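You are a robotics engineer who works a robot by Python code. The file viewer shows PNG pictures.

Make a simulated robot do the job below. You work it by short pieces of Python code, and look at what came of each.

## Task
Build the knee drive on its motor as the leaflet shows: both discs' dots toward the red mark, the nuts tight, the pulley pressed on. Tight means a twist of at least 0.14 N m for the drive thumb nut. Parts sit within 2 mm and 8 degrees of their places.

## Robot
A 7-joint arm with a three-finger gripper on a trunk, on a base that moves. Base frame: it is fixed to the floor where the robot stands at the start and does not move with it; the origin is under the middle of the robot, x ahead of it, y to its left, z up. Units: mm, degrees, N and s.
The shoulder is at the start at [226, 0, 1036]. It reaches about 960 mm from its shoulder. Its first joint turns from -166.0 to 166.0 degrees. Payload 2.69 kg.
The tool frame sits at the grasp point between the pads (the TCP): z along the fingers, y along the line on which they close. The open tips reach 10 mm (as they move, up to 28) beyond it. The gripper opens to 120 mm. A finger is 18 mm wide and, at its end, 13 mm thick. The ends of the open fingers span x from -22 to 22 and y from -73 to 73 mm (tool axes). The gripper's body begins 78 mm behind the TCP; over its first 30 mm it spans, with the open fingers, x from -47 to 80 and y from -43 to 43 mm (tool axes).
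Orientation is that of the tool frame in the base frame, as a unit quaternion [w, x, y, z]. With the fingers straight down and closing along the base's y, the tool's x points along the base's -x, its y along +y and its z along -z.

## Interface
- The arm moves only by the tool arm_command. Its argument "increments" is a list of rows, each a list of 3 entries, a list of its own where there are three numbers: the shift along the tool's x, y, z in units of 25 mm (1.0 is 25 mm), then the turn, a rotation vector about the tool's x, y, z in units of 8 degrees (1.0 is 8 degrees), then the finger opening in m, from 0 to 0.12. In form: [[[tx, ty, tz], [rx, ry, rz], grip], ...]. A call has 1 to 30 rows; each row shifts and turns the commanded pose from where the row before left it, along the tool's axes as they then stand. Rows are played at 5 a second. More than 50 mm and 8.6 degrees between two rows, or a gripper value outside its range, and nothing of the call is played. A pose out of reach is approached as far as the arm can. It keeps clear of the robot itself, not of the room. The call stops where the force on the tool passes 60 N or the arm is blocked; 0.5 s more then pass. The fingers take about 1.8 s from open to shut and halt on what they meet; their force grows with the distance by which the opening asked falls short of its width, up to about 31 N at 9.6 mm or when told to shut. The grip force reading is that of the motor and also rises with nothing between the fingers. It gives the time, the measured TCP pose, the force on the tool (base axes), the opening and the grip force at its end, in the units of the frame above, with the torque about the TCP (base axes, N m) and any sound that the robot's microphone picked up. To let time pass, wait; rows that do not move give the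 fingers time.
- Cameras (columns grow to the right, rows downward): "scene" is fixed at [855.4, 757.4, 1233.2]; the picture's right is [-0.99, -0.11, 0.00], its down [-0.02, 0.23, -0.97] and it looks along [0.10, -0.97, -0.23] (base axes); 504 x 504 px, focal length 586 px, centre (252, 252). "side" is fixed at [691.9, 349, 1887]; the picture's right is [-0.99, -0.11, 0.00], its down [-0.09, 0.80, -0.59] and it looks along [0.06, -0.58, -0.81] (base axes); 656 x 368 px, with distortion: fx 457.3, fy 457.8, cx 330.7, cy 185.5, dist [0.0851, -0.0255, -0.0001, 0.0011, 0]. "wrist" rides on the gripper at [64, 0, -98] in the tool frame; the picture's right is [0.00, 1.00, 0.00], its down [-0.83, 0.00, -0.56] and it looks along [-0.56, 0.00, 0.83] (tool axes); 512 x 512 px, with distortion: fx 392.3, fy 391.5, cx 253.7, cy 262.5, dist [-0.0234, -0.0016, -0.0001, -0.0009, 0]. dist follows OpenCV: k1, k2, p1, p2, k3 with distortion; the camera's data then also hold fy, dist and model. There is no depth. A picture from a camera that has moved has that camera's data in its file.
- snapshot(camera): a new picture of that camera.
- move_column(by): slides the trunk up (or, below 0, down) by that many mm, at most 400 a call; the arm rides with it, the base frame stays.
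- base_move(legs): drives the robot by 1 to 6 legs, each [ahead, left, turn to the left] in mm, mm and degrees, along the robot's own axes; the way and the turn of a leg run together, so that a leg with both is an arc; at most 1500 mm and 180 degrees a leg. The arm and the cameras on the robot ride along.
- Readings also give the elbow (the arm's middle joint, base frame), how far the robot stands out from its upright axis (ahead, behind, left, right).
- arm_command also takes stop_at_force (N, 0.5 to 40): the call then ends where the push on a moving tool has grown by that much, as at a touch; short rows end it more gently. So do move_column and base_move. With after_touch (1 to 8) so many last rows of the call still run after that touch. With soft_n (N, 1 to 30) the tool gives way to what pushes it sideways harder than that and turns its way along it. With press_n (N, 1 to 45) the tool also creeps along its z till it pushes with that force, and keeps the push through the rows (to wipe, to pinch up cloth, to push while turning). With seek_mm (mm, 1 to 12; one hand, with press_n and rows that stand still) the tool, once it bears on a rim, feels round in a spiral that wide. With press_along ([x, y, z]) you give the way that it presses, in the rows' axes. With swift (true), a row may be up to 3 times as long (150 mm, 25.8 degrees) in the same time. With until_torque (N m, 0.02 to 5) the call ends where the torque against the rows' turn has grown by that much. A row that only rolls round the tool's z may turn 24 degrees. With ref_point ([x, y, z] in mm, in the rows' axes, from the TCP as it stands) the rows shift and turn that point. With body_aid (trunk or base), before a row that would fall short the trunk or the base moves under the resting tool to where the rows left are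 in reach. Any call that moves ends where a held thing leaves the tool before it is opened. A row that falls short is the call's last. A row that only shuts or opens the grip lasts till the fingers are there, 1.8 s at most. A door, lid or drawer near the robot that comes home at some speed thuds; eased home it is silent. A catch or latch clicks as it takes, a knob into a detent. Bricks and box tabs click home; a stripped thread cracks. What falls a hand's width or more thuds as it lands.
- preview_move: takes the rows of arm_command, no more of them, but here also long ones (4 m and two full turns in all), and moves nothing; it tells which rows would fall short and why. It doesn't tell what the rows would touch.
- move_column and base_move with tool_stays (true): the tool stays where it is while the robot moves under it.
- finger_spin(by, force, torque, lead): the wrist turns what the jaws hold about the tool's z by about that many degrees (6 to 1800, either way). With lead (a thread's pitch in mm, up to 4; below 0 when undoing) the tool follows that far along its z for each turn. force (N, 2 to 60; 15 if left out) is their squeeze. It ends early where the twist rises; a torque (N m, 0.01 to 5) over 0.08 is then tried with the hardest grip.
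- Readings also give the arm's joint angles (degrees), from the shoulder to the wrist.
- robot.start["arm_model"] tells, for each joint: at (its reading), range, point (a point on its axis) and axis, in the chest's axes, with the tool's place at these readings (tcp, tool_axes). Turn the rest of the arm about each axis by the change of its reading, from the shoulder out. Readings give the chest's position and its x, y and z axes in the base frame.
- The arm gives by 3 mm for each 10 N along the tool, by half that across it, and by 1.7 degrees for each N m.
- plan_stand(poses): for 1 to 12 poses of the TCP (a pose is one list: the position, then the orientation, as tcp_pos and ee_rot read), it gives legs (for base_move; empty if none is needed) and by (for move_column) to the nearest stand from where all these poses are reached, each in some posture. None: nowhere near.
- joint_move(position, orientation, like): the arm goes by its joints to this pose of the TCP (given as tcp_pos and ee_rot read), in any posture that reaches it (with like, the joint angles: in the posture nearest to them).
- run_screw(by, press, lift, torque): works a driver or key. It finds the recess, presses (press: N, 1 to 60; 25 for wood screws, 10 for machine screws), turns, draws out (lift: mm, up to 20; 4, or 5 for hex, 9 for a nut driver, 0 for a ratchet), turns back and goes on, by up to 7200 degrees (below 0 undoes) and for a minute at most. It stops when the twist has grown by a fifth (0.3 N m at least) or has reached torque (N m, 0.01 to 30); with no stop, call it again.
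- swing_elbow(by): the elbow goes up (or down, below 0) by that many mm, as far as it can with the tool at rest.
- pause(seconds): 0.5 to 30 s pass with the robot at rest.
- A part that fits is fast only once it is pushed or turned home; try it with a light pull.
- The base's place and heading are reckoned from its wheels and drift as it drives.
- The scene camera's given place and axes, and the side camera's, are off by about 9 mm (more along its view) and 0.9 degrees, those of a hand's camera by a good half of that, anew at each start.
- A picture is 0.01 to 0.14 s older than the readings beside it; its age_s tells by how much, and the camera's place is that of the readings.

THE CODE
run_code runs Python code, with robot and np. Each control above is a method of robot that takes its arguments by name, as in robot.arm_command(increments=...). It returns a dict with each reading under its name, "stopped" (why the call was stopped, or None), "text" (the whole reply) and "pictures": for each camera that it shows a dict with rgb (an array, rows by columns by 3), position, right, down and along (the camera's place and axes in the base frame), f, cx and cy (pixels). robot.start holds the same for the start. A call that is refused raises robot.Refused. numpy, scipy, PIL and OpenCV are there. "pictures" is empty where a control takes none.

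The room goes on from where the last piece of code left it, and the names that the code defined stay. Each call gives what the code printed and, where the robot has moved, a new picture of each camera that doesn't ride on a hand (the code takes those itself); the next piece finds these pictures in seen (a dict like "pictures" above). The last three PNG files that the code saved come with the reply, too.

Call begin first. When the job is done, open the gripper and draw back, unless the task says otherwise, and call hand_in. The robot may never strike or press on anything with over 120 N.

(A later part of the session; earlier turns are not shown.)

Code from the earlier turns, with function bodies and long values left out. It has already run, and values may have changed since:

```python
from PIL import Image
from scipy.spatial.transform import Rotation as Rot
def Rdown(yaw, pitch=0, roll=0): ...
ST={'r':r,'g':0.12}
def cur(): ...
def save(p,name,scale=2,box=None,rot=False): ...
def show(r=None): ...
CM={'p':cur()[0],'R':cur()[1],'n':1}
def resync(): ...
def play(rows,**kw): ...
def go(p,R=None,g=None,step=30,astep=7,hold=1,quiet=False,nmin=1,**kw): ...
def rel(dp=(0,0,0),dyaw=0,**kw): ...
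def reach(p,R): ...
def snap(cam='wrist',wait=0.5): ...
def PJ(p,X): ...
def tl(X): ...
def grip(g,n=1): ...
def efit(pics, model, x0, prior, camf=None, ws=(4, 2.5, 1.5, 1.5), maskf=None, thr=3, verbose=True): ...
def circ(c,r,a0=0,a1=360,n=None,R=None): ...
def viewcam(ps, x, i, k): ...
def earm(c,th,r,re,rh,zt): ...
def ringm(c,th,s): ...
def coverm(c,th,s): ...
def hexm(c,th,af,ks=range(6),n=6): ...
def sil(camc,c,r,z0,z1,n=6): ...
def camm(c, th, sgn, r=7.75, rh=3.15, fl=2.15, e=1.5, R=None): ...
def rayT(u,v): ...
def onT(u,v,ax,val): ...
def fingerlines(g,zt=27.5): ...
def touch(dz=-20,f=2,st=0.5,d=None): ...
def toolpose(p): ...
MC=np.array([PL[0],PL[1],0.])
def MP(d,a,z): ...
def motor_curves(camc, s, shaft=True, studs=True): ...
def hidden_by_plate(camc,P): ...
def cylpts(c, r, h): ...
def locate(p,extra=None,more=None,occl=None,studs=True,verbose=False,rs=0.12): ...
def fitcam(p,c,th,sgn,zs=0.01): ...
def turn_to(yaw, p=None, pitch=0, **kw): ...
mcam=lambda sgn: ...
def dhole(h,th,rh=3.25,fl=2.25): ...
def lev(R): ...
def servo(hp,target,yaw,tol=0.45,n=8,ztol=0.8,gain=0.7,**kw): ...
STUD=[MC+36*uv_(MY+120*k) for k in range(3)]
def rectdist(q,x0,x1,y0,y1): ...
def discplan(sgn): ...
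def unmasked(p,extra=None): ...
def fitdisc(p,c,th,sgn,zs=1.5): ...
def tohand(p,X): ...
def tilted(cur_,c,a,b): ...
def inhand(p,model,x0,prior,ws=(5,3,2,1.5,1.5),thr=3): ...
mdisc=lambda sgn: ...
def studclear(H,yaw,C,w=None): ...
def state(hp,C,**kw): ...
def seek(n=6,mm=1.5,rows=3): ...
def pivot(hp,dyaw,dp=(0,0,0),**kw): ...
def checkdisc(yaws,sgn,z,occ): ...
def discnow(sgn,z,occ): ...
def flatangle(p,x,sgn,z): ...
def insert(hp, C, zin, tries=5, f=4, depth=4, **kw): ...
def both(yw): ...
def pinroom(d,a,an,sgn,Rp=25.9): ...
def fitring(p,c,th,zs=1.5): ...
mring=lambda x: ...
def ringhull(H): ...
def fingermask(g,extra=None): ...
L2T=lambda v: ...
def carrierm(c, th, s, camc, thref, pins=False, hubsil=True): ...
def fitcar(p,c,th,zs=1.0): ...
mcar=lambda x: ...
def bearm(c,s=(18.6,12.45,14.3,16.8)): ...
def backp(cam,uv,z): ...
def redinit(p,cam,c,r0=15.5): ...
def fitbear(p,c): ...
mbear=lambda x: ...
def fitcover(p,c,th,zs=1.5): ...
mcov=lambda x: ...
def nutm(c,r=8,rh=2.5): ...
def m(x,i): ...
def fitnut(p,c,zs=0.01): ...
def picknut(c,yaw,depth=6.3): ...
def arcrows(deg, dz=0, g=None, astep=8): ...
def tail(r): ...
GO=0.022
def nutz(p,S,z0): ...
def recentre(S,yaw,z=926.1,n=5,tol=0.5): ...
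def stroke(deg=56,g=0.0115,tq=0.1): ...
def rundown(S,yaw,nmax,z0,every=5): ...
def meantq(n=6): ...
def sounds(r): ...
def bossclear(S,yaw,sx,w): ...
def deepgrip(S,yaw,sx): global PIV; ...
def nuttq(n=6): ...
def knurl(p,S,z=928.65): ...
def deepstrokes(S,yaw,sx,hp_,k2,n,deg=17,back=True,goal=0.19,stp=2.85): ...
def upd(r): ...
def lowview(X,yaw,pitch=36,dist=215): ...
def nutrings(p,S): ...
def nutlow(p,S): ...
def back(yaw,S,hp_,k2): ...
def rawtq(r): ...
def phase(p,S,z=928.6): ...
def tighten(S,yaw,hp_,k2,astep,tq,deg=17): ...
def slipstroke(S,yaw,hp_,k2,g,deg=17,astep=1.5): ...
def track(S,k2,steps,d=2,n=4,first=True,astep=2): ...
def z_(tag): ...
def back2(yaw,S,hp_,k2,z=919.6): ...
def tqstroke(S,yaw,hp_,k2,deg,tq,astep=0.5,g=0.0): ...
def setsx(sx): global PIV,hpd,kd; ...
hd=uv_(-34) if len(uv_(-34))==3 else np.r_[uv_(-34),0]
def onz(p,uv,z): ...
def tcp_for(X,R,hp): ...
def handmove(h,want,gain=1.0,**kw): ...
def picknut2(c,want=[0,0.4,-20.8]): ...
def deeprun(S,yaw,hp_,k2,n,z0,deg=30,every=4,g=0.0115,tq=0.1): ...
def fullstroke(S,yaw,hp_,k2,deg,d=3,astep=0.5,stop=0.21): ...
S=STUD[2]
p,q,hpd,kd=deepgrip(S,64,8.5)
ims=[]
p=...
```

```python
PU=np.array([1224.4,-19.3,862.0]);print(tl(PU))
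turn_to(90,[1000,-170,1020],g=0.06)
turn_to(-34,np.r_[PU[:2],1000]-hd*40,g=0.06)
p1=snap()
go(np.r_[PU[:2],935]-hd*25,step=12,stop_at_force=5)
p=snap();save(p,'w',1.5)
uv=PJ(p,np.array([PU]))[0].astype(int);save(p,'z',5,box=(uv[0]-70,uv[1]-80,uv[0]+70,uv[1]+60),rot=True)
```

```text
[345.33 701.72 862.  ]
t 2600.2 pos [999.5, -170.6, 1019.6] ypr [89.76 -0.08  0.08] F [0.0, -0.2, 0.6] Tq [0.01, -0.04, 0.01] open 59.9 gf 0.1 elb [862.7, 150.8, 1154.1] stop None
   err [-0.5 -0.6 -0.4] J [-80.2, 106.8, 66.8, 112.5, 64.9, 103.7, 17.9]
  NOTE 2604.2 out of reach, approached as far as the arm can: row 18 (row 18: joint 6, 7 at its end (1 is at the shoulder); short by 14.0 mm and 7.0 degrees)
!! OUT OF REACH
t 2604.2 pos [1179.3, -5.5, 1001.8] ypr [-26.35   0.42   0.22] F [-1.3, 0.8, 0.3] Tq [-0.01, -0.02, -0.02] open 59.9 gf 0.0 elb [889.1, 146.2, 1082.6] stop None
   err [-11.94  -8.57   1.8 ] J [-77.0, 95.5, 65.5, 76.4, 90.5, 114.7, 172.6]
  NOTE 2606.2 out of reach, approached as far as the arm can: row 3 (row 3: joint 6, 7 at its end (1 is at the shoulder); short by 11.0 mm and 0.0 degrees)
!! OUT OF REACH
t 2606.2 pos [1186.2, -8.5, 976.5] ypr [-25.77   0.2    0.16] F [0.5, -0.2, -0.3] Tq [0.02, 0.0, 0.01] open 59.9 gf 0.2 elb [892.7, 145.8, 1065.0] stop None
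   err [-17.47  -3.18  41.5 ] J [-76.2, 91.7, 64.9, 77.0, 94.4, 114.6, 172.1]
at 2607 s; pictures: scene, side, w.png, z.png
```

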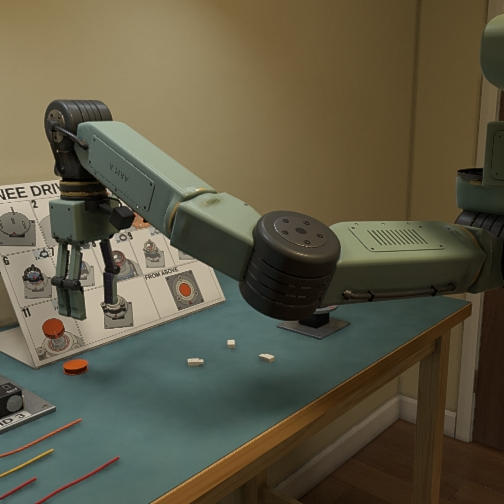

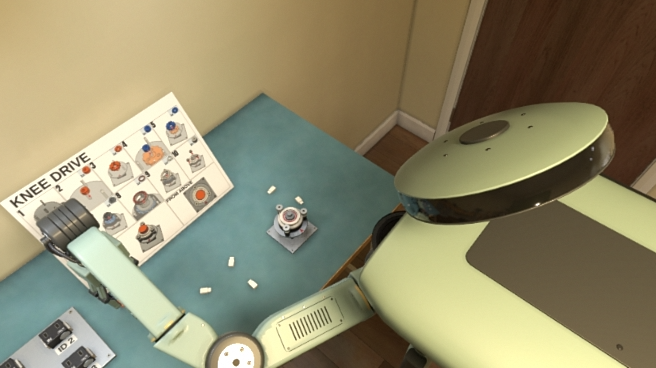

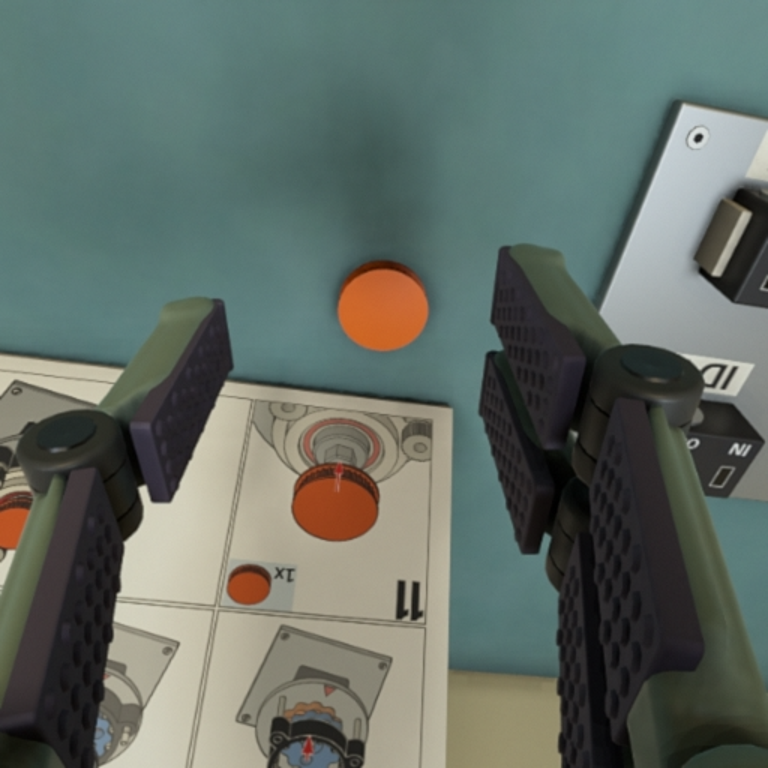

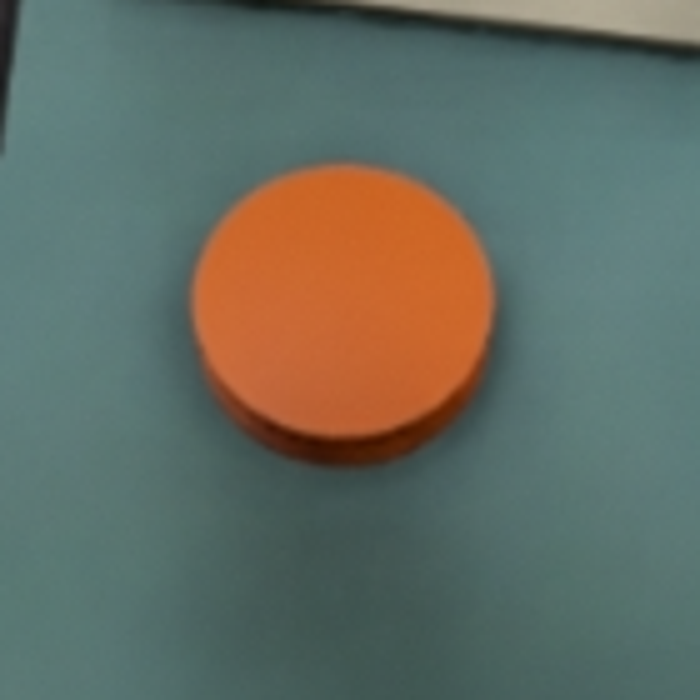

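```python
go(CM['p']+[0,0,10],Rdown(15))
r=upd(robot.swing_elbow(by=80));resync();show();print(r['joint angles'])
print(reach(np.r_[PU[:2],879],Rdown(15)))
go(np.r_[PU[:2],925],Rdown(15),g=0.052,step=12,stop_at_force=5)
p=snap()
def pulm(x,p=None): return circ(x[:3],x[3],n=60)
x=efit([p],lambda x,i:pulm(x),[*PU,17.8],[3,3,.01,.5],ws=(6,4,2.5,1.5),maskf=unmasked(p));print(x,tohand(p,x[:3]));save(p,'w',1.5)
```

```text
t 2608.6 pos [1184.3, -8.9, 988.6] ypr [14.7   0.01  0.11] F [0.0, -0.5, 0.0] Tq [0.01, -0.04, -0.01] open 59.9 gf 0.0 elb [871.7, 149.8, 1134.9] stop None
   err [-1.9 -0.4  2.1] J [-79.6, 105.0, 80.2, 76.0, 77.5, 102.9, 132.7]
  NOTE 2609.4 out of reach, approached as far as the arm can: row 1
t 2609.4 pos [1184.1, -8.9, 988.6] ypr [14.7  -0.08  0.24] F [-0.1, -0.2, -0.9] Tq [-0.01, -0.02, -0.02] open 59.9 gf 0.0 elb [859.9, 141.8, 1183.5] stop None
[-80.3, 113.9, 91.7, 76.1, 66.4, 94.3, 135.5]
every row is in reach
t 2613.0 pos [1225.4, -18.6, 923.9] ypr [14.7  -0.1   0.13] F [0.0, -0.1, 0.2] Tq [-0.01, 0.02, -0.02] open 52.1 gf 0.0 elb [892.8, 119.8, 1142.5] stop None
   err [ 1.   0.7 -1.1] J [-73.7, 107.7, 96.4, 69.0, 71.3, 90.7, 137.5]
fit [1224.71  -19.24  862.     17.99] n 60 med 0.06 inl 1.0
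[1224.71  -19.24  862.     17.99] [ -0.99  -0.53 -62.1 ]
at 2614 s; pictures: scene, side, w.png
```

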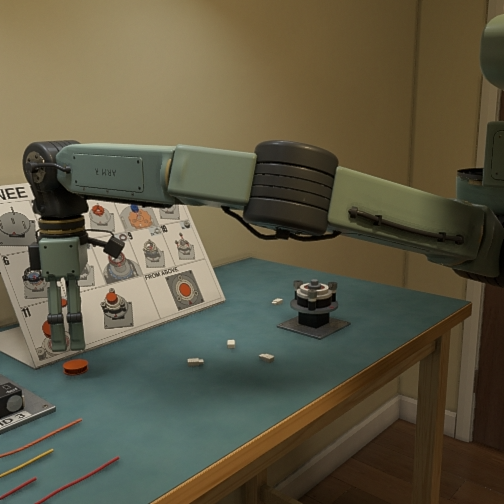

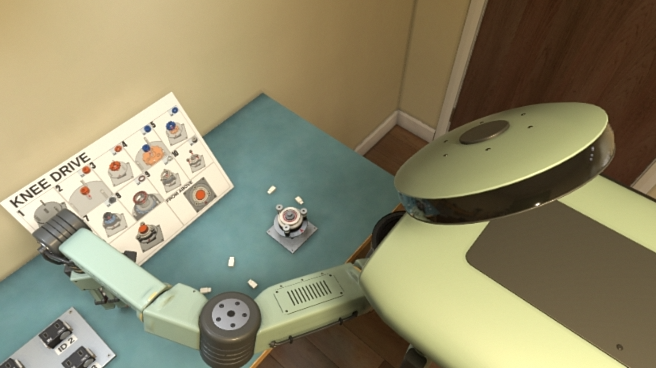

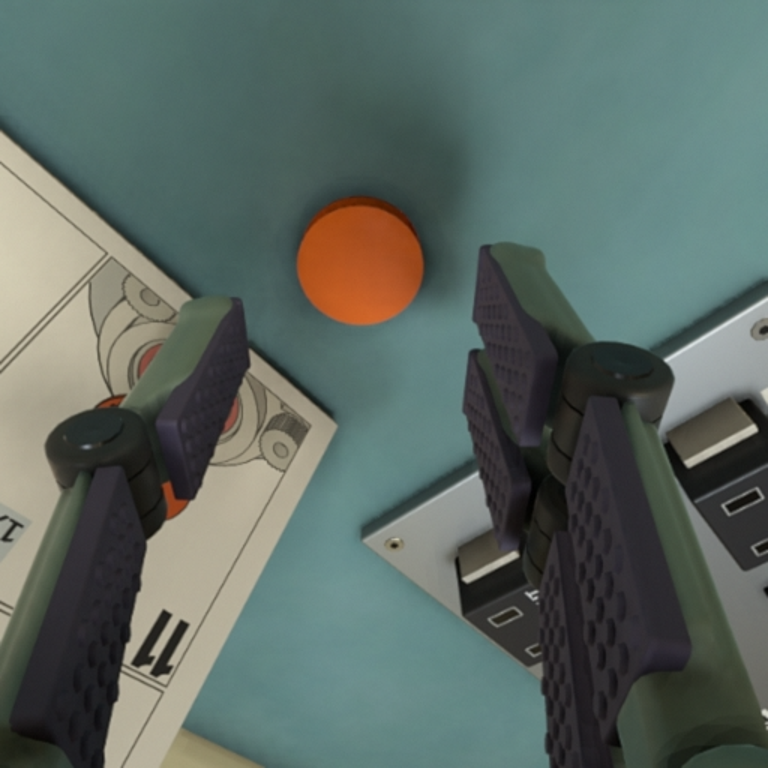

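```python
want=np.array([0,0.2,-17.2]);xp=x.copy()
grip(0.047,2)
handmove(tohand(p,x[:3]),want+[0,0,-3],step=3,stop_at_force=3);show()
for k in range(5):
    p=snap();xp=efit([p],lambda x,i:pulm(x),[*xp[:2],862,17.95],[3,3,.01,.5],ws=(6,4,2.5,1.5),maskf=unmasked(p),verbose=False);h=tohand(p,xp[:3]);print(h,xp[3],ST['r']['force'])
    if np.abs(h-want).max()<0.65 or k==4: break
    handmove(h,want,0.65)
grip(0.026,3);show()
rel([0,0,25],step=6,quiet=True)
p=snap();HP,im=inhand(p,lambda x:pulm(x),[0,0.2,h[2],17.95],[2,2,1,.05],ws=(4,2.5,1.5));save(p,'w',1.5)
```

```text
t 2617.5 pos [1224.5, -19.8, 882.8] ypr [15.17 -0.1   0.13] F [-1.2, -0.6, 0.3] Tq [-0.01, 0.0, -0.02] open 47.3 gf 0.2 elb [895.2, 125.5, 1126.8] stop None
[  0.     0.79 -20.34] 17.914201197995123 [-0.4, -0.4, 0.5]
[  0.08   0.83 -18.25] 17.94251394407788 [0.1, 0.0, 1.1]
[ -0.28   0.86 -16.55] 17.832452105619513 [-0.1, -0.2, 0.5]
[ -0.17   0.85 -17.79] 17.861957800304513 [1.5, -0.5, -0.1]
[ -0.21   0.87 -17.68] 17.855506913907146 [-0.6, -0.1, -0.5]
t 2623.4 pos [1224.6, -19.8, 880.4] ypr [15.17 -0.1   0.13] F [0.0, -0.5, 0.3] Tq [0.02, -0.03, 0.02] open 34.7 gf 23.2 elb [893.6, 127.0, 1123.1] stop None
fit [ -0.42   0.37 -17.81  17.95] n 36 med 0.23 inl 0.81
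at 2625 s; pictures: scene, side, w.png
```

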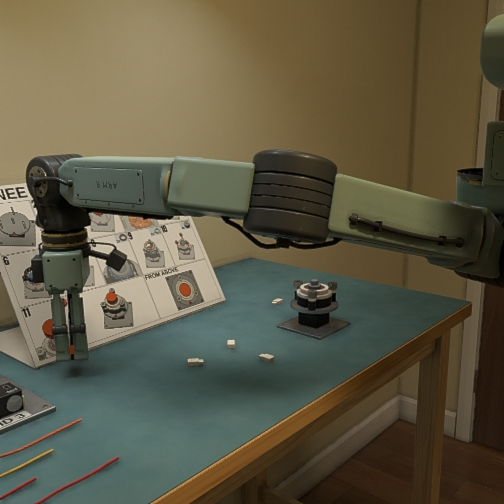

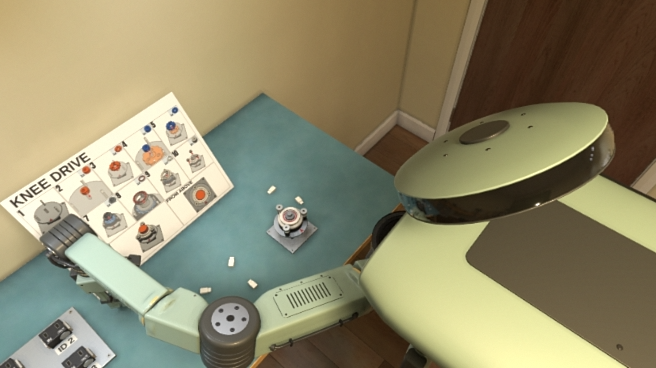

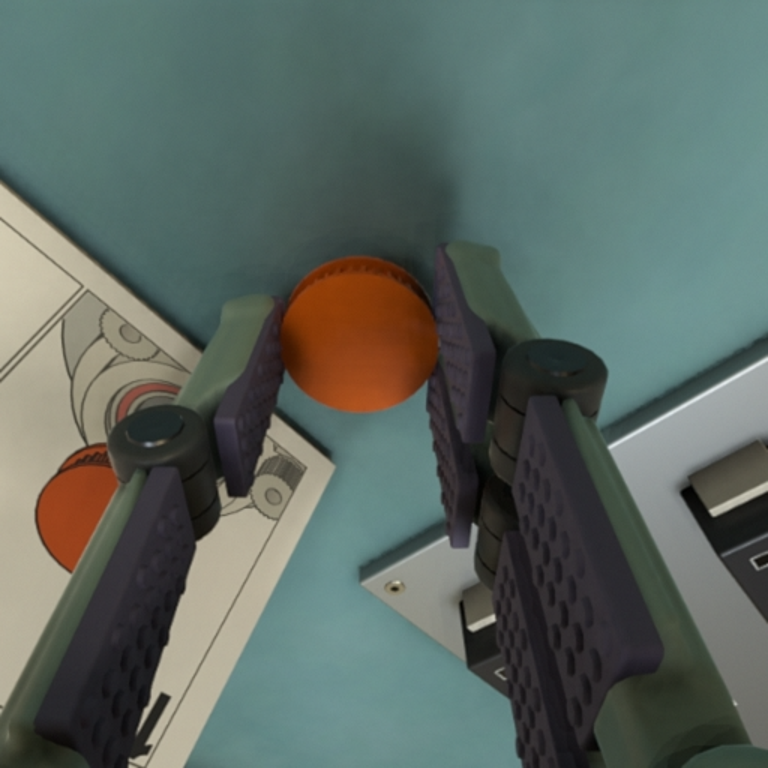

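```python
go(CM['p']-hd*50+[0,0,70],step=20,quiet=True)
turn_to(70,[1080,130,1060])
sc=seen['scene'] if 'scene' in seen else robot.start['pictures']['scene']
cpos=np.array(sc['position']);al=np.array(sc['along'])
def facing(zdir,yaw):
    z0=np.array([0,0,-1.]);z1=np.array(zdir)/np.linalg.norm(zdir);ax=np.cross(z0,z1);an=np.arccos(z0@z1)
    return Rot.from_rotvec(ax/np.linalg.norm(ax)*an)*Rdown(yaw)
for dist in (280,):
  for dn in (0,0.5):
    for yaw in (30,70,110):
        P=cpos+al*dist;R=facing(-al+[0,0,-dn],yaw)
        print(dist,dn,yaw,P.round(),reach(P,R)[:230])
```

```text
t 2628.9 pos [1081.8, 132.7, 1059.7] ypr [69.64 -0.26 -0.38] F [0.4, 0.2, -0.4] Tq [0.0, -0.02, 0.02] open 34.7 gf 23.3 elb [746.9, 221.6, 1184.5] stop None
   err [ 1.8  2.7 -0.3] J [-104.3, 112.3, 74.8, 85.5, 67.8, 105.4, 89.6]
280 0 30 [ 884.  486. 1169.] would fall short: row 1, 2, 3, 4, 5 (row 1: the arm would meet the robot's body; short by 37.0 mm and 9.0 degrees; another posture of the arm reaches the last pose; with body_aid the robot looks for a place from which the rows are
280 0 70 [ 884.  486. 1169.] would fall short: row 1, 2, 3, 4, 5 (row 1: the arm would meet the robot's body; short by 10.0 mm and 3.0 degrees; another posture of the arm reaches the last pose; with body_aid the robot looks for a place from which the rows are
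280 0 110 [ 884.  486. 1169.] would fall short: row 3, 4, 5 (row 3: the arm would meet the robot's body; short by 84.0 mm and 22.0 degrees; another posture of the arm reaches the last pose; with body_aid the robot looks for a place from which the rows are in r
280 0.5 30 [ 884.  486. 1169.] would fall short: row 1, 2, 3, 4, 5 (row 1: the arm would meet the robot's body; short by 23.0 mm and 5.0 degrees; another posture of the arm reaches the last pose; with body_aid the robot looks for a place from which the rows are
280 0.5 70 [ 884.  486. 1169.] would fall short: row 2, 3, 4, 5 (row 2: the arm would meet the robot's body; short by 75.0 mm and 13.0 degrees; another posture of the arm reaches the last pose; with body_aid the robot looks for a place from which the rows are i
280 0.5 110 [ 884.  486. 1169.] would fall short: row 3, 4, 5 (row 3: the arm would meet the robot's body; short by 74.0 mm and 14.0 degrees; another posture of the arm reaches the last pose; with body_aid the robot looks for a place from which the rows are in r
at 2629 s; pictures: scene, side
```

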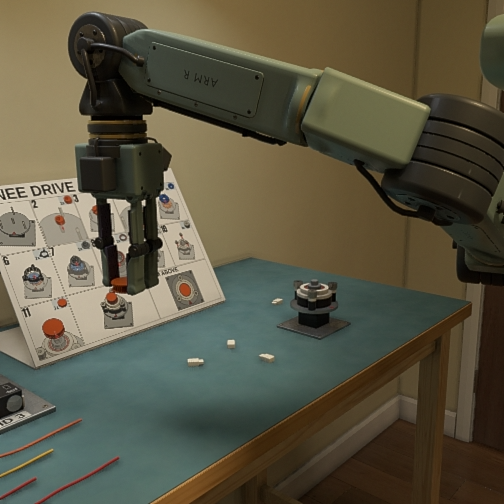

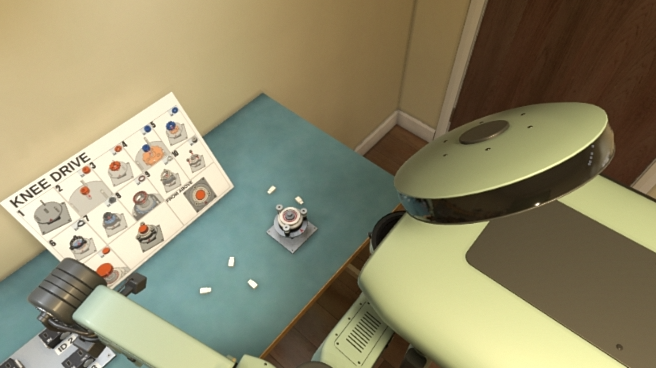

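```python
rt=np.array(sc['right']);dn_=np.array(sc['down'])
ok=[]
for dist in (330,390):
  for u in (-0.3,-0.2):
    for v in (-0.15,0.1):
      for dn in (0.15,):
        for yaw in (70,110):
            d=al+u*rt+v*dn_;d/=np.linalg.norm(d);P=cpos+d*dist;R=facing(-d+[0,0,-dn],yaw)
            t=reach(P,R);print(dist,u,v,yaw,P.round(),t[:110])
            if 'every row' in t: ok.append((dist,u,v,yaw,P,R))
```

```text
330 -0.3 -0.15 70 [ 982.  454. 1207.] would fall short: row 1, 2, 3, 4 (row 1: the arm would meet the robot's body; short by 50.0 mm and 11.0 degree
330 -0.3 -0.15 110 [ 982.  454. 1207.] would fall short: row 1, 2, 3, 4 (row 1: the arm would meet the robot's body; short by 26.0 mm and 7.0 degrees
330 -0.3 0.1 70 [ 981.  470. 1130.] would fall short: row 1, 2, 3, 4 (row 1: the arm would meet the robot's body; short by 46.0 mm and 13.0 degree
330 -0.3 0.1 110 [ 981.  470. 1130.] would fall short: row 1, 2, 3, 4 (row 1: the arm would meet the robot's body; short by 17.0 mm and 5.0 degrees
330 -0.2 -0.15 70 [ 953.  443. 1206.] would fall short: row 1, 2, 3, 4 (row 1: the arm would meet the robot's body; short by 50.0 mm and 11.0 degree
330 -0.2 -0.15 110 [ 953.  443. 1206.] would fall short: row 1, 2, 3, 4 (row 1: the arm would meet the robot's body; short by 16.0 mm and 4.0 degrees
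330 -0.2 0.1 70 [ 952.  460. 1127.] would fall short: row 1, 2, 3, 4 (row 1: the arm would meet the robot's body; short by 37.0 mm and 10.0 degree
330 -0.2 0.1 110 [ 952.  460. 1127.] would fall short: row 2, 3, 4 (row 2: the arm would meet the robot's body; short by 88.0 mm and 26.0 degrees; 
390 -0.3 -0.15 70 [1005.  399. 1202.] would fall short: row 1, 2, 3, 4 (row 1: the arm would meet the robot's body; short by 42.0 mm and 11.0 degree
390 -0.3 -0.15 110 [1005.  399. 1202.] would fall short: row 1, 2, 3, 4 (row 1: the arm would meet the robot's body; short by 22.0 mm and 7.0 degrees
390 -0.3 0.1 70 [1004.  418. 1111.] would fall short: row 1, 2, 3, 4 (row 1: the arm would meet the robot's body; short by 37.0 mm and 12.0 degree
390 -0.3 0.1 110 [1004.  418. 1111.] would fall short: row 1, 2, 3, 4 (row 1: the arm would meet the robot's body; short by 9.0 mm and 3.0 degrees;
390 -0.2 -0.15 70 [ 971.  386. 1201.] would fall short: row 1, 2, 3, 4 (row 1: the arm would meet the robot's body; short by 43.0 mm and 12.0 degree
390 -0.2 -0.15 110 [ 971.  386. 1201.] would fall short: row 1, 2, 3, 4 (row 1: the arm would meet the robot's body; short by 15.0 mm and 5.0 degrees
390 -0.2 0.1 70 [ 969.  406. 1108.] would fall short: row 1, 2, 3, 4 (row 1: the arm would meet the robot's body; short by 29.0 mm and 9.0 degrees
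390 -0.2 0.1 110 [ 969.  406. 1108.] would fall short: row 2, 3, 4 (row 2: the arm would meet the robot's body; short by 73.0 mm and 25.0 degrees;
at 2629 s; pictures: scene, side
```

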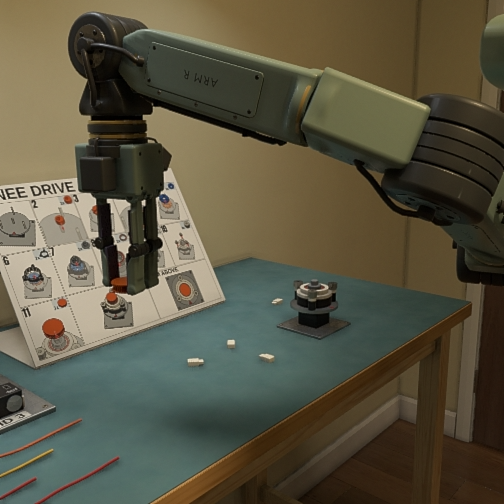

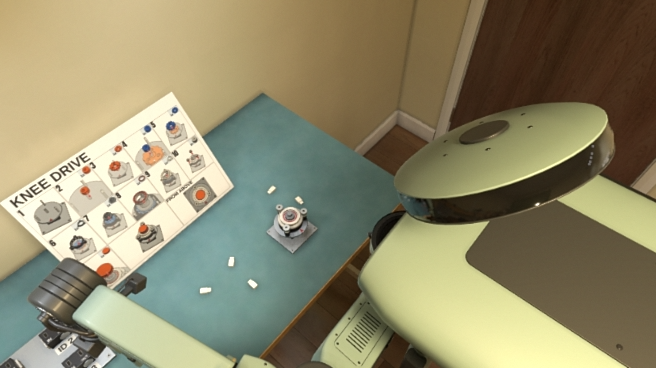

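```python
from scipy.spatial.transform import Slerp
def wristpath(W1,R1,n):
    p0,R0_=CM['p'].copy(),CM['R'];W0=p0-R0_.apply([0,0,235]);sl=Slerp([0,1],Rot.concatenate([R0_,R1]));rows=[];pp,Rp_=p0,R0_
    for k in range(1,n+1):
        Rk=sl(k/n);pk=W0+(W1-W0)*k/n+Rk.apply([0,0,235])
        rows.append([(Rp_.inv().apply(pk-pp)/25).tolist(),(np.degrees((Rp_.inv()*Rk).as_rotvec())/8).tolist(),ST['g']]);pp,Rp_=pk,Rk
    return rows,pp
W0=CM['p']-CM['R'].apply([0,0,235]);Rstart=CM['R'];print(W0)
for W1 in ([1080,130,1250],[1040,100,1240],[1000,60,1230],[1100,170,1260]):
    W1=np.array(W1,float);z=cpos-W1;z/=np.linalg.norm(z)
    for yaw in (70,110):
        R1=facing(z+[0,0,-0.15],yaw);rows,pe=wristpath(W1,R1,16)
        d=pe-cpos;print(W1,yaw,pe.round(),'dist',round(np.linalg.norm(d)),'px',(252+586*np.array([d@rt,d@dn_])/(d@al)).round(),robot.preview_move(increments=rows)['text'][:130])
```

```text
[1080.14  130.85 1294.94]
[1080.  130. 1250.] 70 [1002.  348. 1209.] dist 436 px [108. 147.] would fall short: row 4, 5, 6, 7, 8, 9, 10, 11, 12, 13, 14, 15, 16 (row 4: the arm would meet the robot's body; short by 9.0 mm an
[1080.  130. 1250.] 110 [1002.  348. 1209.] dist 436 px [108. 147.] would fall short: row 7, 8, 9, 10, 11, 12, 13, 14, 15, 16 (row 7: the arm would meet the robot's body; short by 15.0 mm and 4.0 de
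[1040.  100. 1240.] 70 [ 977.  323. 1203.] dist 452 px [151. 154.] would fall short: row 5, 6, 7, 8, 9, 10, 11, 12, 13, 14, 15, 16 (row 5: the arm would meet the robot's body; short by 20.0 mm and 
[1040.  100. 1240.] 110 [ 977.  323. 1203.] dist 452 px [151. 154.] would fall short: row 7, 8, 9, 10, 11, 12, 13, 14, 15, 16 (row 7: the arm would meet the robot's body; short by 8.0 mm and 2.0 deg
[1000.   60. 1230.] 70 [ 953.  288. 1196.] dist 481 px [193. 160.] would fall short: row 5, 6, 7, 8, 9, 10, 11, 12, 13, 14, 15, 16 (row 5: the arm would meet the robot's body; short by 14.0 mm and 
[1000.   60. 1230.] 110 [ 953.  288. 1196.] dist 481 px [193. 160.] would fall short: row 8, 9, 10, 11, 12, 13, 14, 15, 16 (row 8: the arm would meet the robot's body; short by 14.0 mm and 5.0 degre
[1100.  170. 1260.] 70 [1011.  383. 1216.] dist 406 px [ 75. 141.] would fall short: row 4, 5, 6, 7, 8, 9, 10, 11, 12, 13, 14, 15, 16 (row 4: the arm would meet the robot's body; short by 21.0 mm a
[1100.  170. 1260.] 110 [1011.  383. 1216.] dist 406 px [ 75. 141.] would fall short: row 6, 7, 8, 9, 10, 11, 12, 13, 14, 15, 16 (row 6: the arm would meet the robot's body; short by 9.0 mm and 2.0
at 2629 s; pictures: scene, side
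```

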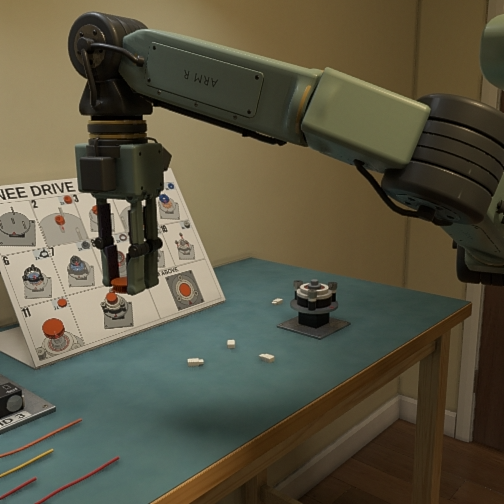

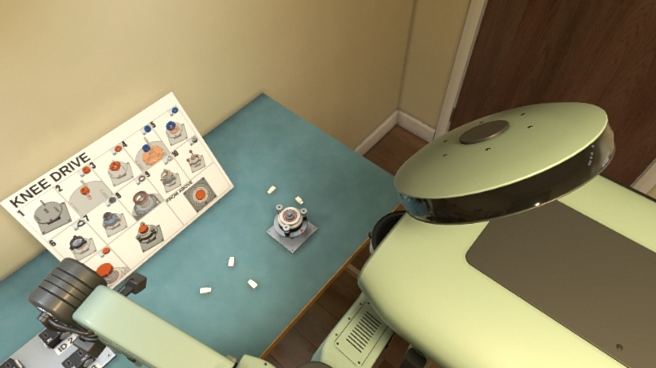

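```python
def wpath(keys):
    pp,Rp_=CM['p'].copy(),CM['R'];rows=[]
    for W1,R1,n in keys:
        W0=pp-Rp_.apply([0,0,235]);sl=Slerp([0,1],Rot.concatenate([Rp_,R1]))
        for k in range(1,n+1):
            Rk=sl(k/n);pk=W0+(np.array(W1)-W0)*k/n+Rk.apply([0,0,235])
            rows.append([(Rp_.inv().apply(pk-pp)/25).tolist(),(np.degrees((Rp_.inv()*Rk).as_rotvec())/8).tolist(),ST['g']]);pp,Rp_=pk,Rk
    return rows,pp
for W1 in ([1090,290,1250],[1120,290,1230],[1120,250,1250],[1080,340,1230]):
    W1=np.array(W1,float)
    for hdg,el in ((110,-10),(100,-15)):
        z=np.array([np.cos(np.radians(hdg))*np.cos(np.radians(el)),np.sin(np.radians(hdg))*np.cos(np.radians(el)),np.sin(np.radians(el))])
        R1=facing(z,100);rows,pe=wpath([(W1,Rdown(100),8),(W1,R1,14)])
        d=pe-cpos;print(W1,hdg,pe.round(),'dist',round(np.linalg.norm(d)),'obl',round(np.degrees(np.arccos(-d@z/np.linalg.norm(d)))),'px',(252+586*np.array([d@rt,d@dn_])/(d@al)).round(),robot.preview_move(increments=rows)['text'][:150])
```

```text
[1090.  290. 1250.] 110 [1011.  507. 1209.] dist 295 obl 19 px [-33. 168.] every row is in reach
[1090.  290. 1250.] 100 [1051.  514. 1189.] dist 315 obl 37 px [-119.  213.] every row is in reach
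[1120.  290. 1230.] 110 [1041.  507. 1189.] dist 314 obl 24 px [-90. 211.] every row is in reach
[1120.  290. 1230.] 100 [1081.  514. 1169.] dist 338 obl 42 px [-172.  254.] every row is in reach
[1120.  250. 1250.] 110 [1041.  467. 1209.] dist 345 obl 19 px [-44. 160.] every row is in reach
[1120.  250. 1250.] 100 [1081.  474. 1189.] dist 365 obl 36 px [-117.  199.] every row is in reach
[1080.  340. 1230.] 110 [1001.  557. 1189.] dist 251 obl 26 px [-79. 234.] every row is in reach
[1080.  340. 1230.] 100 [1041.  564. 1169.] dist 276 obl 44 px [-182.  287.] every row is in reach
at 2629 s; pictures: scene, side
```

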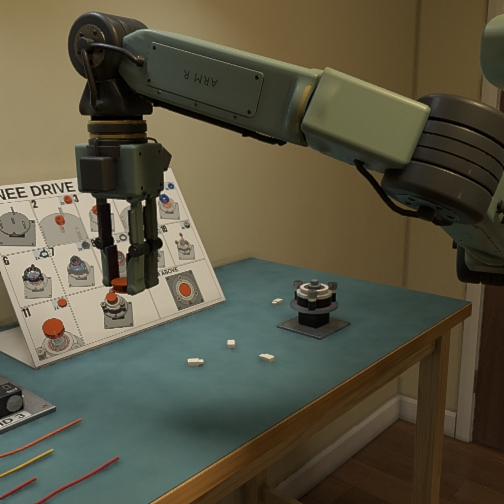

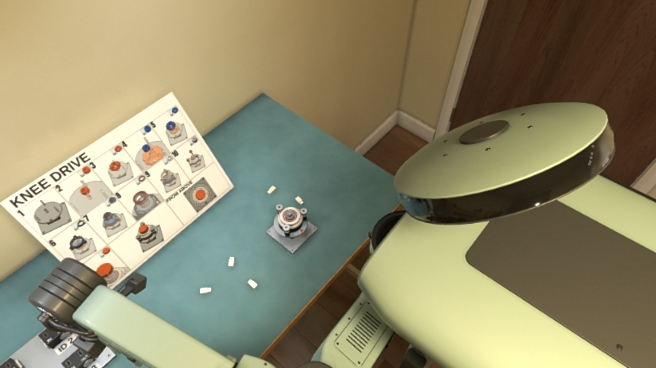

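```python
good=[]
for W1 in ([1050,290,1230],[1030,300,1230],[1060,260,1230],[1010,330,1230]):
    W1=np.array(W1,float)
    for hdg,el in ((118,-8),(110,-8)):
        z=np.array([np.cos(np.radians(hdg))*np.cos(np.radians(el)),np.sin(np.radians(hdg))*np.cos(np.radians(el)),np.sin(np.radians(el))])
        R1=facing(z,100);keys=[([1090,290,1250],Rdown(100),9),(W1,R1,18)];rows,pe=wpath(keys)
        t=robot.preview_move(increments=rows)['text']
        d=pe-cpos;px=(252+586*np.array([d@rt,d@dn_])/(d@al)).round();print(W1,hdg,pe.round(),'dist',round(np.linalg.norm(d)),'obl',round(np.degrees(np.arccos(-d@z/np.linalg.norm(d)))),'px',px,t[:150])
        if 'every row' in t and px[0]>70: good.append(keys)
print(len(good))
```

```text
[1050.  290. 1230.] 118 [ 941.  495. 1197.] dist 278 obl 18 px [128. 193.] would fall short: row 21, 22, 23, 24, 25, 26, 27 (row 21: the arm would meet the robot's body; short by 15.0 mm and 3.0 degrees; another posture of th
[1050.  290. 1230.] 110 [ 970.  509. 1197.] dist 276 obl 16 px [ 54. 196.] every row is in reach
[1030.  300. 1230.] 118 [ 921.  505. 1197.] dist 263 obl 21 px [165. 196.] would fall short: row 21, 22, 23, 24, 25, 26, 27 (row 21: the arm would meet the robot's body; short by 9.0 mm and 2.0 degrees; another posture of the
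[1030.  300. 1230.] 110 [ 950.  519. 1197.] dist 259 obl 16 px [ 89. 200.] every row is in reach
[1060.  260. 1230.] 118 [ 951.  465. 1197.] dist 309 obl 18 px [127. 185.] would fall short: row 19, 20, 21, 22, 23, 24, 25, 26, 27 (row 19: the arm would meet the robot's body; short by 7.0 mm and 2.0 degrees; another postur
[1060.  260. 1230.] 110 [ 980.  479. 1197.] dist 308 obl 15 px [ 61. 187.] every row is in reach
[1010.  330. 1230.] 118 [ 901.  535. 1197.] dist 229 obl 24 px [196. 208.] every row is in reach
[1010.  330. 1230.] 110 [ 930.  549. 1197.] dist 225 obl 17 px [111. 212.] every row is in reach
3
at 2629 s; pictures: scene, side
```

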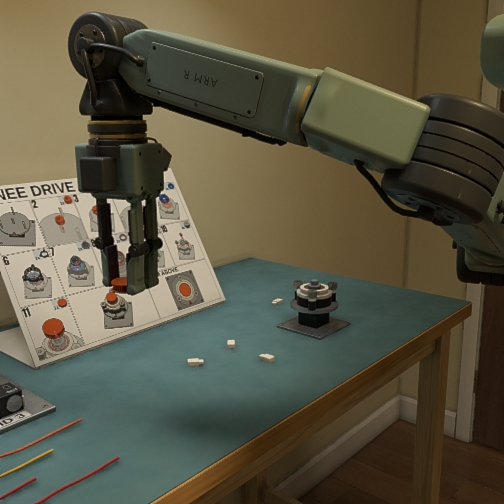

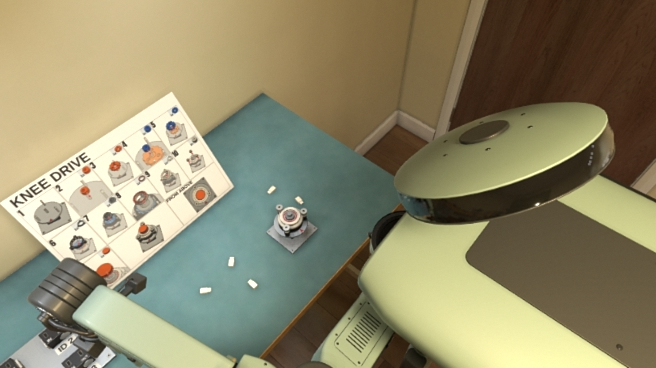

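```python
keys=good[0]
rows,pe=wpath([(keys[0][0],keys[0][1],14)]);r=play(rows+[[[0,0,0],[0,0,0],ST['g']]]);show();print(r['joint angles'])
rows,pe=wpath([([1070,290,1250],facing([np.cos(np.radians(110))*.57,np.sin(np.radians(110))*.57,-.82],100),10)]);r=play(rows+[[[0,0,0],[0,0,0],ST['g']]]);show();print(r['joint angles'])
p=snap();save(p,'w',1.5,rot=True)
```

```text
t 2632.1 pos [1089.8, 289.4, 1014.2] ypr [99.82 -0.34 -0.13] F [0.1, 0.3, 1.0] Tq [-0.02, 0.02, 0.0] open 34.7 gf 23.3 elb [744.2, 239.2, 1156.3] stop None
[-106.1, 108.7, 83.4, 66.6, 74.8, 103.1, 83.2]
t 2634.5 pos [1026.0, 416.4, 1056.4] ypr [97.68 34.13  6.82] F [-1.1, -0.5, -0.3] Tq [-0.02, -0.02, 0.0] open 34.7 gf 23.5 elb [721.5, 239.7, 1172.7] stop None
[-109.5, 111.9, 86.5, 70.5, 105.1, 108.0, 91.9]
at 2635 s; pictures: scene, side, w.png
```

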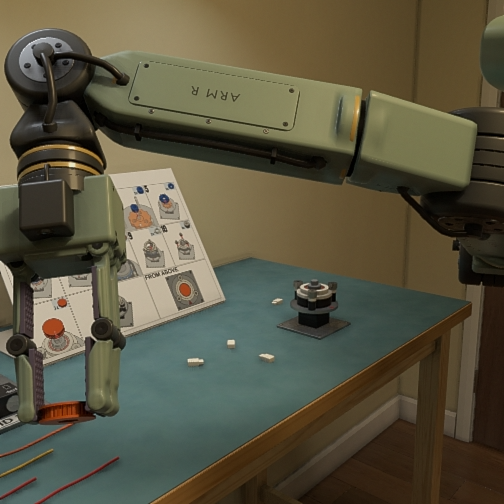

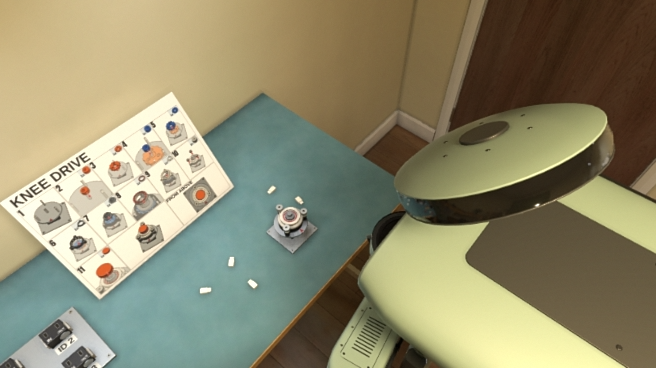

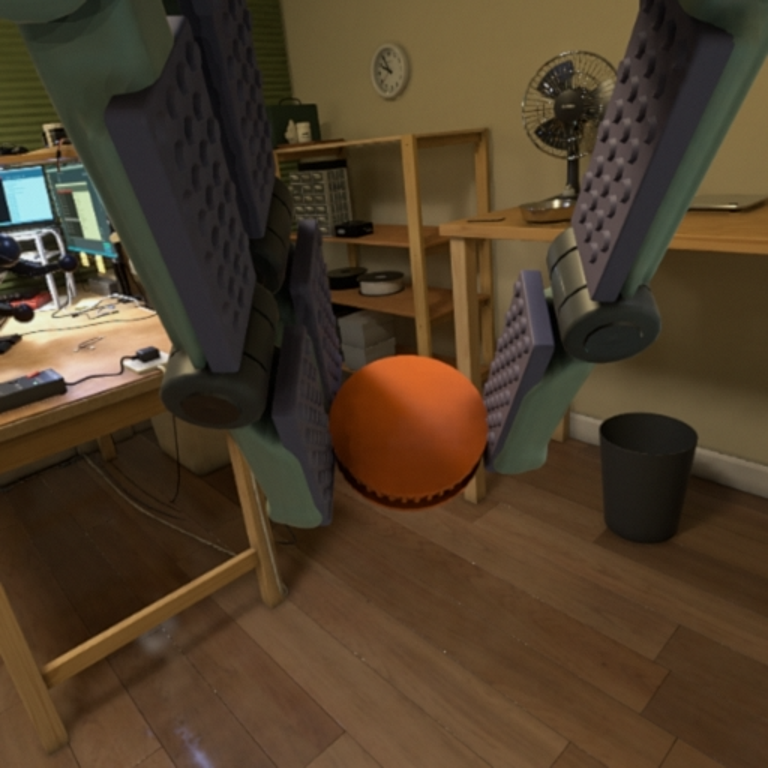

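```python
z=np.array([np.cos(np.radians(111))*np.cos(np.radians(6)),np.sin(np.radians(111))*np.cos(np.radians(6)),-np.sin(np.radians(6))])
rows,pe=wpath([([1020,318,1225],facing(z,100),16)])
t=robot.preview_move(increments=rows)['text'];print(t)
if 'every row' in t:
    r=play(rows+[[[0,0,0],[0,0,0],ST['g']]]);show();print(r['joint angles'])
    ps=snap('scene');SP=[ps]
    X=cur()[0]+cur()[1].apply([0,0,30]);d=X-cpos;uv=(252+586*np.array([d@rt,d@dn_])/(d@al)).astype(int);print(uv)
    im=Image.fromarray(ps['rgb']).crop((uv[0]-90,uv[1]-90,uv[0]+90,uv[1]+90)).resize((900,900),Image.BICUBIC)
    Image.fromarray((255*(np.array(im)/255.)**0.6).astype('uint8')).save('w.png')
```

```text
every row is in reach
t 2638.8 pos [935.0, 538.0, 1197.2] ypr [50.62 77.7  59.71] F [-0.5, 1.3, 0.5] Tq [0.02, 0.0, -0.03] open 34.7 gf 23.3 elb [668.2, 262.1, 1167.5] stop None
[-119.2, 110.2, 86.0, 79.1, 156.5, 107.0, 106.6]
[110 230]
at 2639 s; pictures: scene, side, w.png
```

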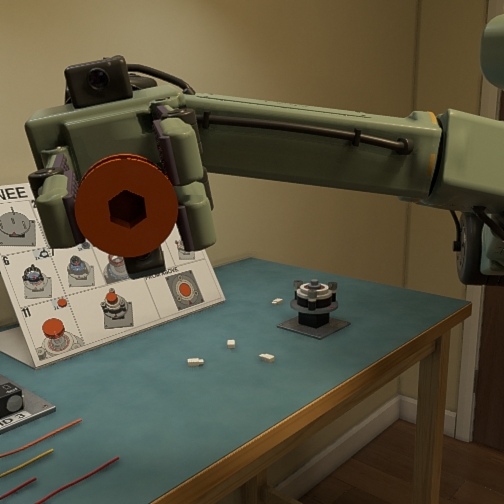

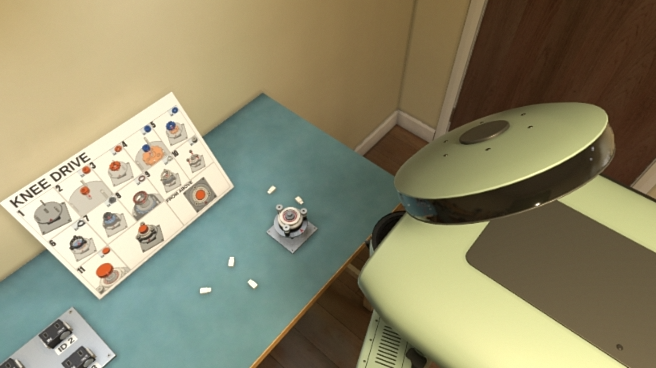

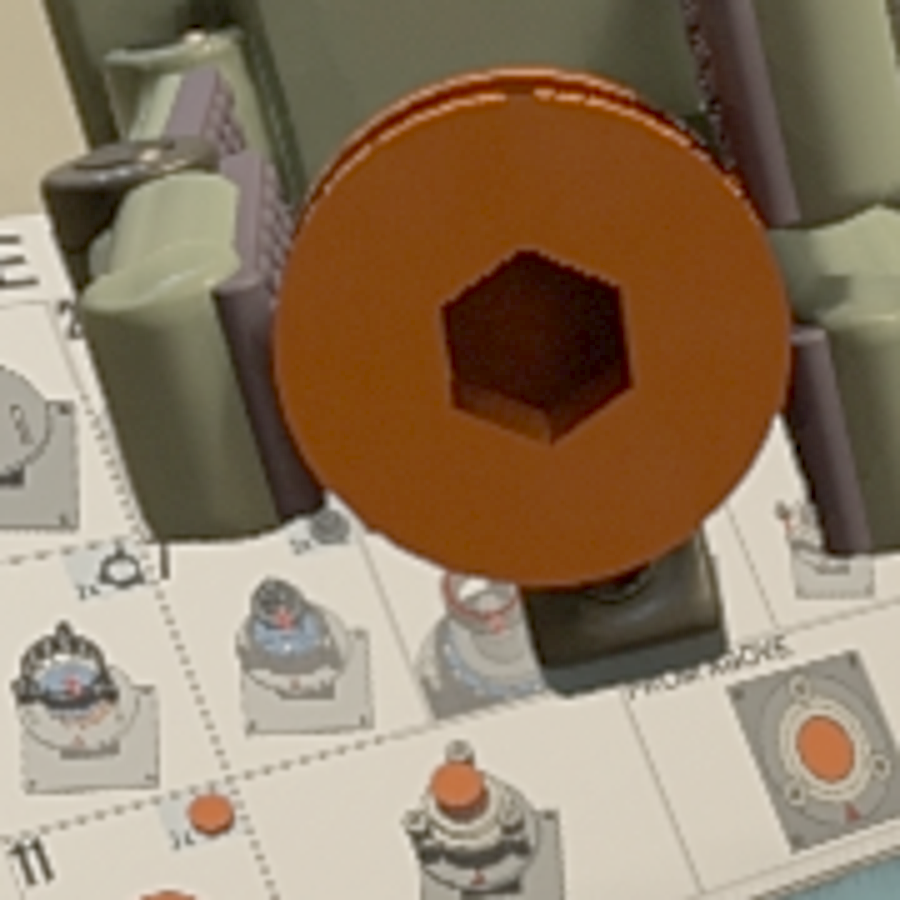

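```python
from scipy.optimize import least_squares
from scipy.ndimage import map_coordinates,gaussian_filter
for k in range(3): SP.append(snap('scene',wait=0))
img=np.mean([q['rgb'].astype(float) for q in SP],0);Rr=img[...,0]
tp_,tR_=cur();Rc=np.array([rt,dn_,al]);f_=ps['f']
def prj(X):
    d=(X-cpos)@Rc.T;return np.stack([ps['cx']+f_*d[:,0]/d[:,2],ps['cy']+f_*d[:,1]/d[:,2]],1)
L_=lev(tR_)
def W(c3,xy): return tp_+L_.apply(np.c_[xy,np.zeros(len(xy))]+c3)
# outline clicks (zoom px) -> picture
zz=lambda a:np.array(a,float)/5+[20,140]-0.5
rim=zz([(275,350),(300,455),(400,555),(535,586),(680,540),(770,430),(790,340),(740,195),(520,96),(330,195)])
hv=zz([(527,250),(622,289),(634,386),(551,445),(454,405),(443,309)])
def bp(uv,c3):
    d=np.c_[(uv-[ps['cx'],ps['cy']])/f_,np.ones(len(uv))]@Rc;o=L_.inv().apply(cpos-tp_)-c3;d=L_.inv().apply(d);return (o+d*(-o[2]/d[:,2])[:,None])[:,:2]
s=least_squares(lambda c3:np.linalg.norm(bp(rim,c3),axis=1)-17.95,[0,0,-30]);c3=s.x;print('centre in hand (with camera offset)',c3,np.abs(s.fun).max())
v=bp(hv,c3);print(v.round(2),np.linalg.norm(v-v.mean(0),axis=1).round(2));an=np.degrees(np.arctan2(*(v-v.mean(0)).T[::-1]));print('vertex angles mod 60',(an%60).round(1),'centre',v.mean(0))
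# sub-pixel: edge points along each side
pts=[];idx=[]
for i in range(6):
    a,b=hv[i],hv[(i+1)%6];n=np.array([(b-a)[1],-(b-a)[0]]);n/=np.linalg.norm(n)
    for t in np.linspace(.18,.82,12):
        m=a+(b-a)*t;ss=np.linspace(-2,2,41);pr=map_coordinates(Rr,[m[1]+ss*n[1],m[0]+ss*n[0]],order=3);g_=np.abs(np.gradient(pr));g_=np.maximum(g_-0.4*g_.max(),0)
        pts.append(m+n*(ss*g_).sum()/g_.sum());idx.append(i)
q=bp(np.array(pts),c3);idx=np.array(idx)
mid=np.array([np.arctan2(*(q[idx==i].mean(0)-v.mean(0))[::-1]) for i in range(6)]);a0=np.angle(np.exp(6j*mid).sum())/6;kk=np.round((mid-a0)/(np.pi/3))
def res(x):
    a=x[2]+kk[idx]*np.pi/3;return (q[:,0]-x[0])*np.cos(a)+(q[:,1]-x[1])*np.sin(a)-x[3]/2
s=least_squares(res,[0,0,a0,12],loss='soft_l1',f_scale=0.05);HA=np.degrees(s.x[2]);print('hex centre',s.x[:2],'flat normal angle in hand',HA,'AF',s.x[3],'rms',s.fun.std())
# finger check: pad faces' direction
fe=bp(zz([(222,292),(280,540),(828,335),(868,550)]),c3+[0,0,2.3]);print('pad lines',np.degrees(np.arctan2(*(fe[1]-fe[0])[::-1])),np.degrees(np.arctan2(*(fe[3]-fe[2])[::-1])))
```

```text
centre in hand (with camera offset) [  3.91   7.21 -22.3 ] 0.25174398057916747
[[ 7.13  0.95]
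 [ 2.92  6.75]
 [-4.27  6.01]
 [-7.2  -0.69]
 [-2.7  -6.58]
 [ 4.28 -5.65]] [7.15 7.22 7.28 7.27 7.25 7.18]
vertex angles mod 60 [6.6 6.4 6.2 6.5 7.9 6.3] centre [0.03 0.13]
hex centre [0.03 0.03] flat normal angle in hand -23.947179493494513 AF 12.65581786189101 rms 0.06224044737332565
pad lines -177.24759742595617 -178.84456494148588
at 2639 s; pictures: none, as the robot has not moved
```

```python
Gm=img[...,1]-img[...,2]*0.5-img[...,0]*0.5
def edgepts(a,b,n=14):
    a,b=zz(a),zz(b);nn=np.array([(b-a)[1],-(b-a)[0]]);nn/=np.linalg.norm(nn);o=[]
    for t in np.linspace(0,1,n):
        m=a+(b-a)*t;ss=np.linspace(-3,3,61);pr=map_coordinates(gaussian_filter(Gm,0.6),[m[1]+ss*nn[1],m[0]+ss*nn[0]],order=3);g_=np.abs(np.gradient(pr));g_=np.maximum(g_-0.5*g_.max(),0);o.append(m+nn*(ss*g_).sum()/g_.sum())
    return np.array(o)
for nm,e in (('pair',np.vstack([edgepts((748,10),(795,200)),edgepts((830,360),(866,535))])),('single',edgepts((222,320),(272,520)))):
    w=bp(e,c3+[0,0,2.3]);k=np.polyfit(w[:,0],w[:,1],1);print(nm,np.degrees(np.arctan(k[0])),k[1],(w[:,1]-np.polyval(k,w[:,0])).std())
rows,pe=wpath([([1070,290,1250],facing([np.cos(np.radians(110))*.57,np.sin(np.radians(110))*.57,-.82],100),14),([1090,290,1260],Rdown(100),10)])
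r=play(rows);show()
go([1060,60,1040],Rdown(90),step=25)
p=snap();HP2,im=inhand(p,lambda x:pulm(x),HP,[2,2,.5,.05],ws=(4,2.5,1.5));Image.fromarray(np.array(im)).save('w.png')
```

```text
pair -0.7409547806679495 20.496737285794215 0.032590606610754184
single -0.4937164915728738 -20.59951656933971 0.025493114205225494
t 2644.5 pos [1088.7, 290.8, 1023.0] ypr [100.3    0.07  -0.09] F [-0.4, -0.1, -0.7] Tq [-0.05, 0.0, -0.02] open 34.7 gf 22.8 elb [751.1, 240.8, 1142.0] stop None
t 2646.9 pos [1061.3, 61.2, 1038.3] ypr [90.16 -0.16 -0.16] F [0.7, 0.4, -0.1] Tq [0.0, -0.01, 0.04] open 34.7 gf 23.4 elb [753.4, 224.4, 1179.3] stop None
   err [ 1.3  1.2 -1.7] J [-103.6, 111.3, 72.9, 97.3, 66.0, 102.9, 56.5]
fit [ -0.84   0.47 -17.38  17.97] n 35 med 0.17 inl 0.86
at 2647 s; pictures: scene, side, w.png
```

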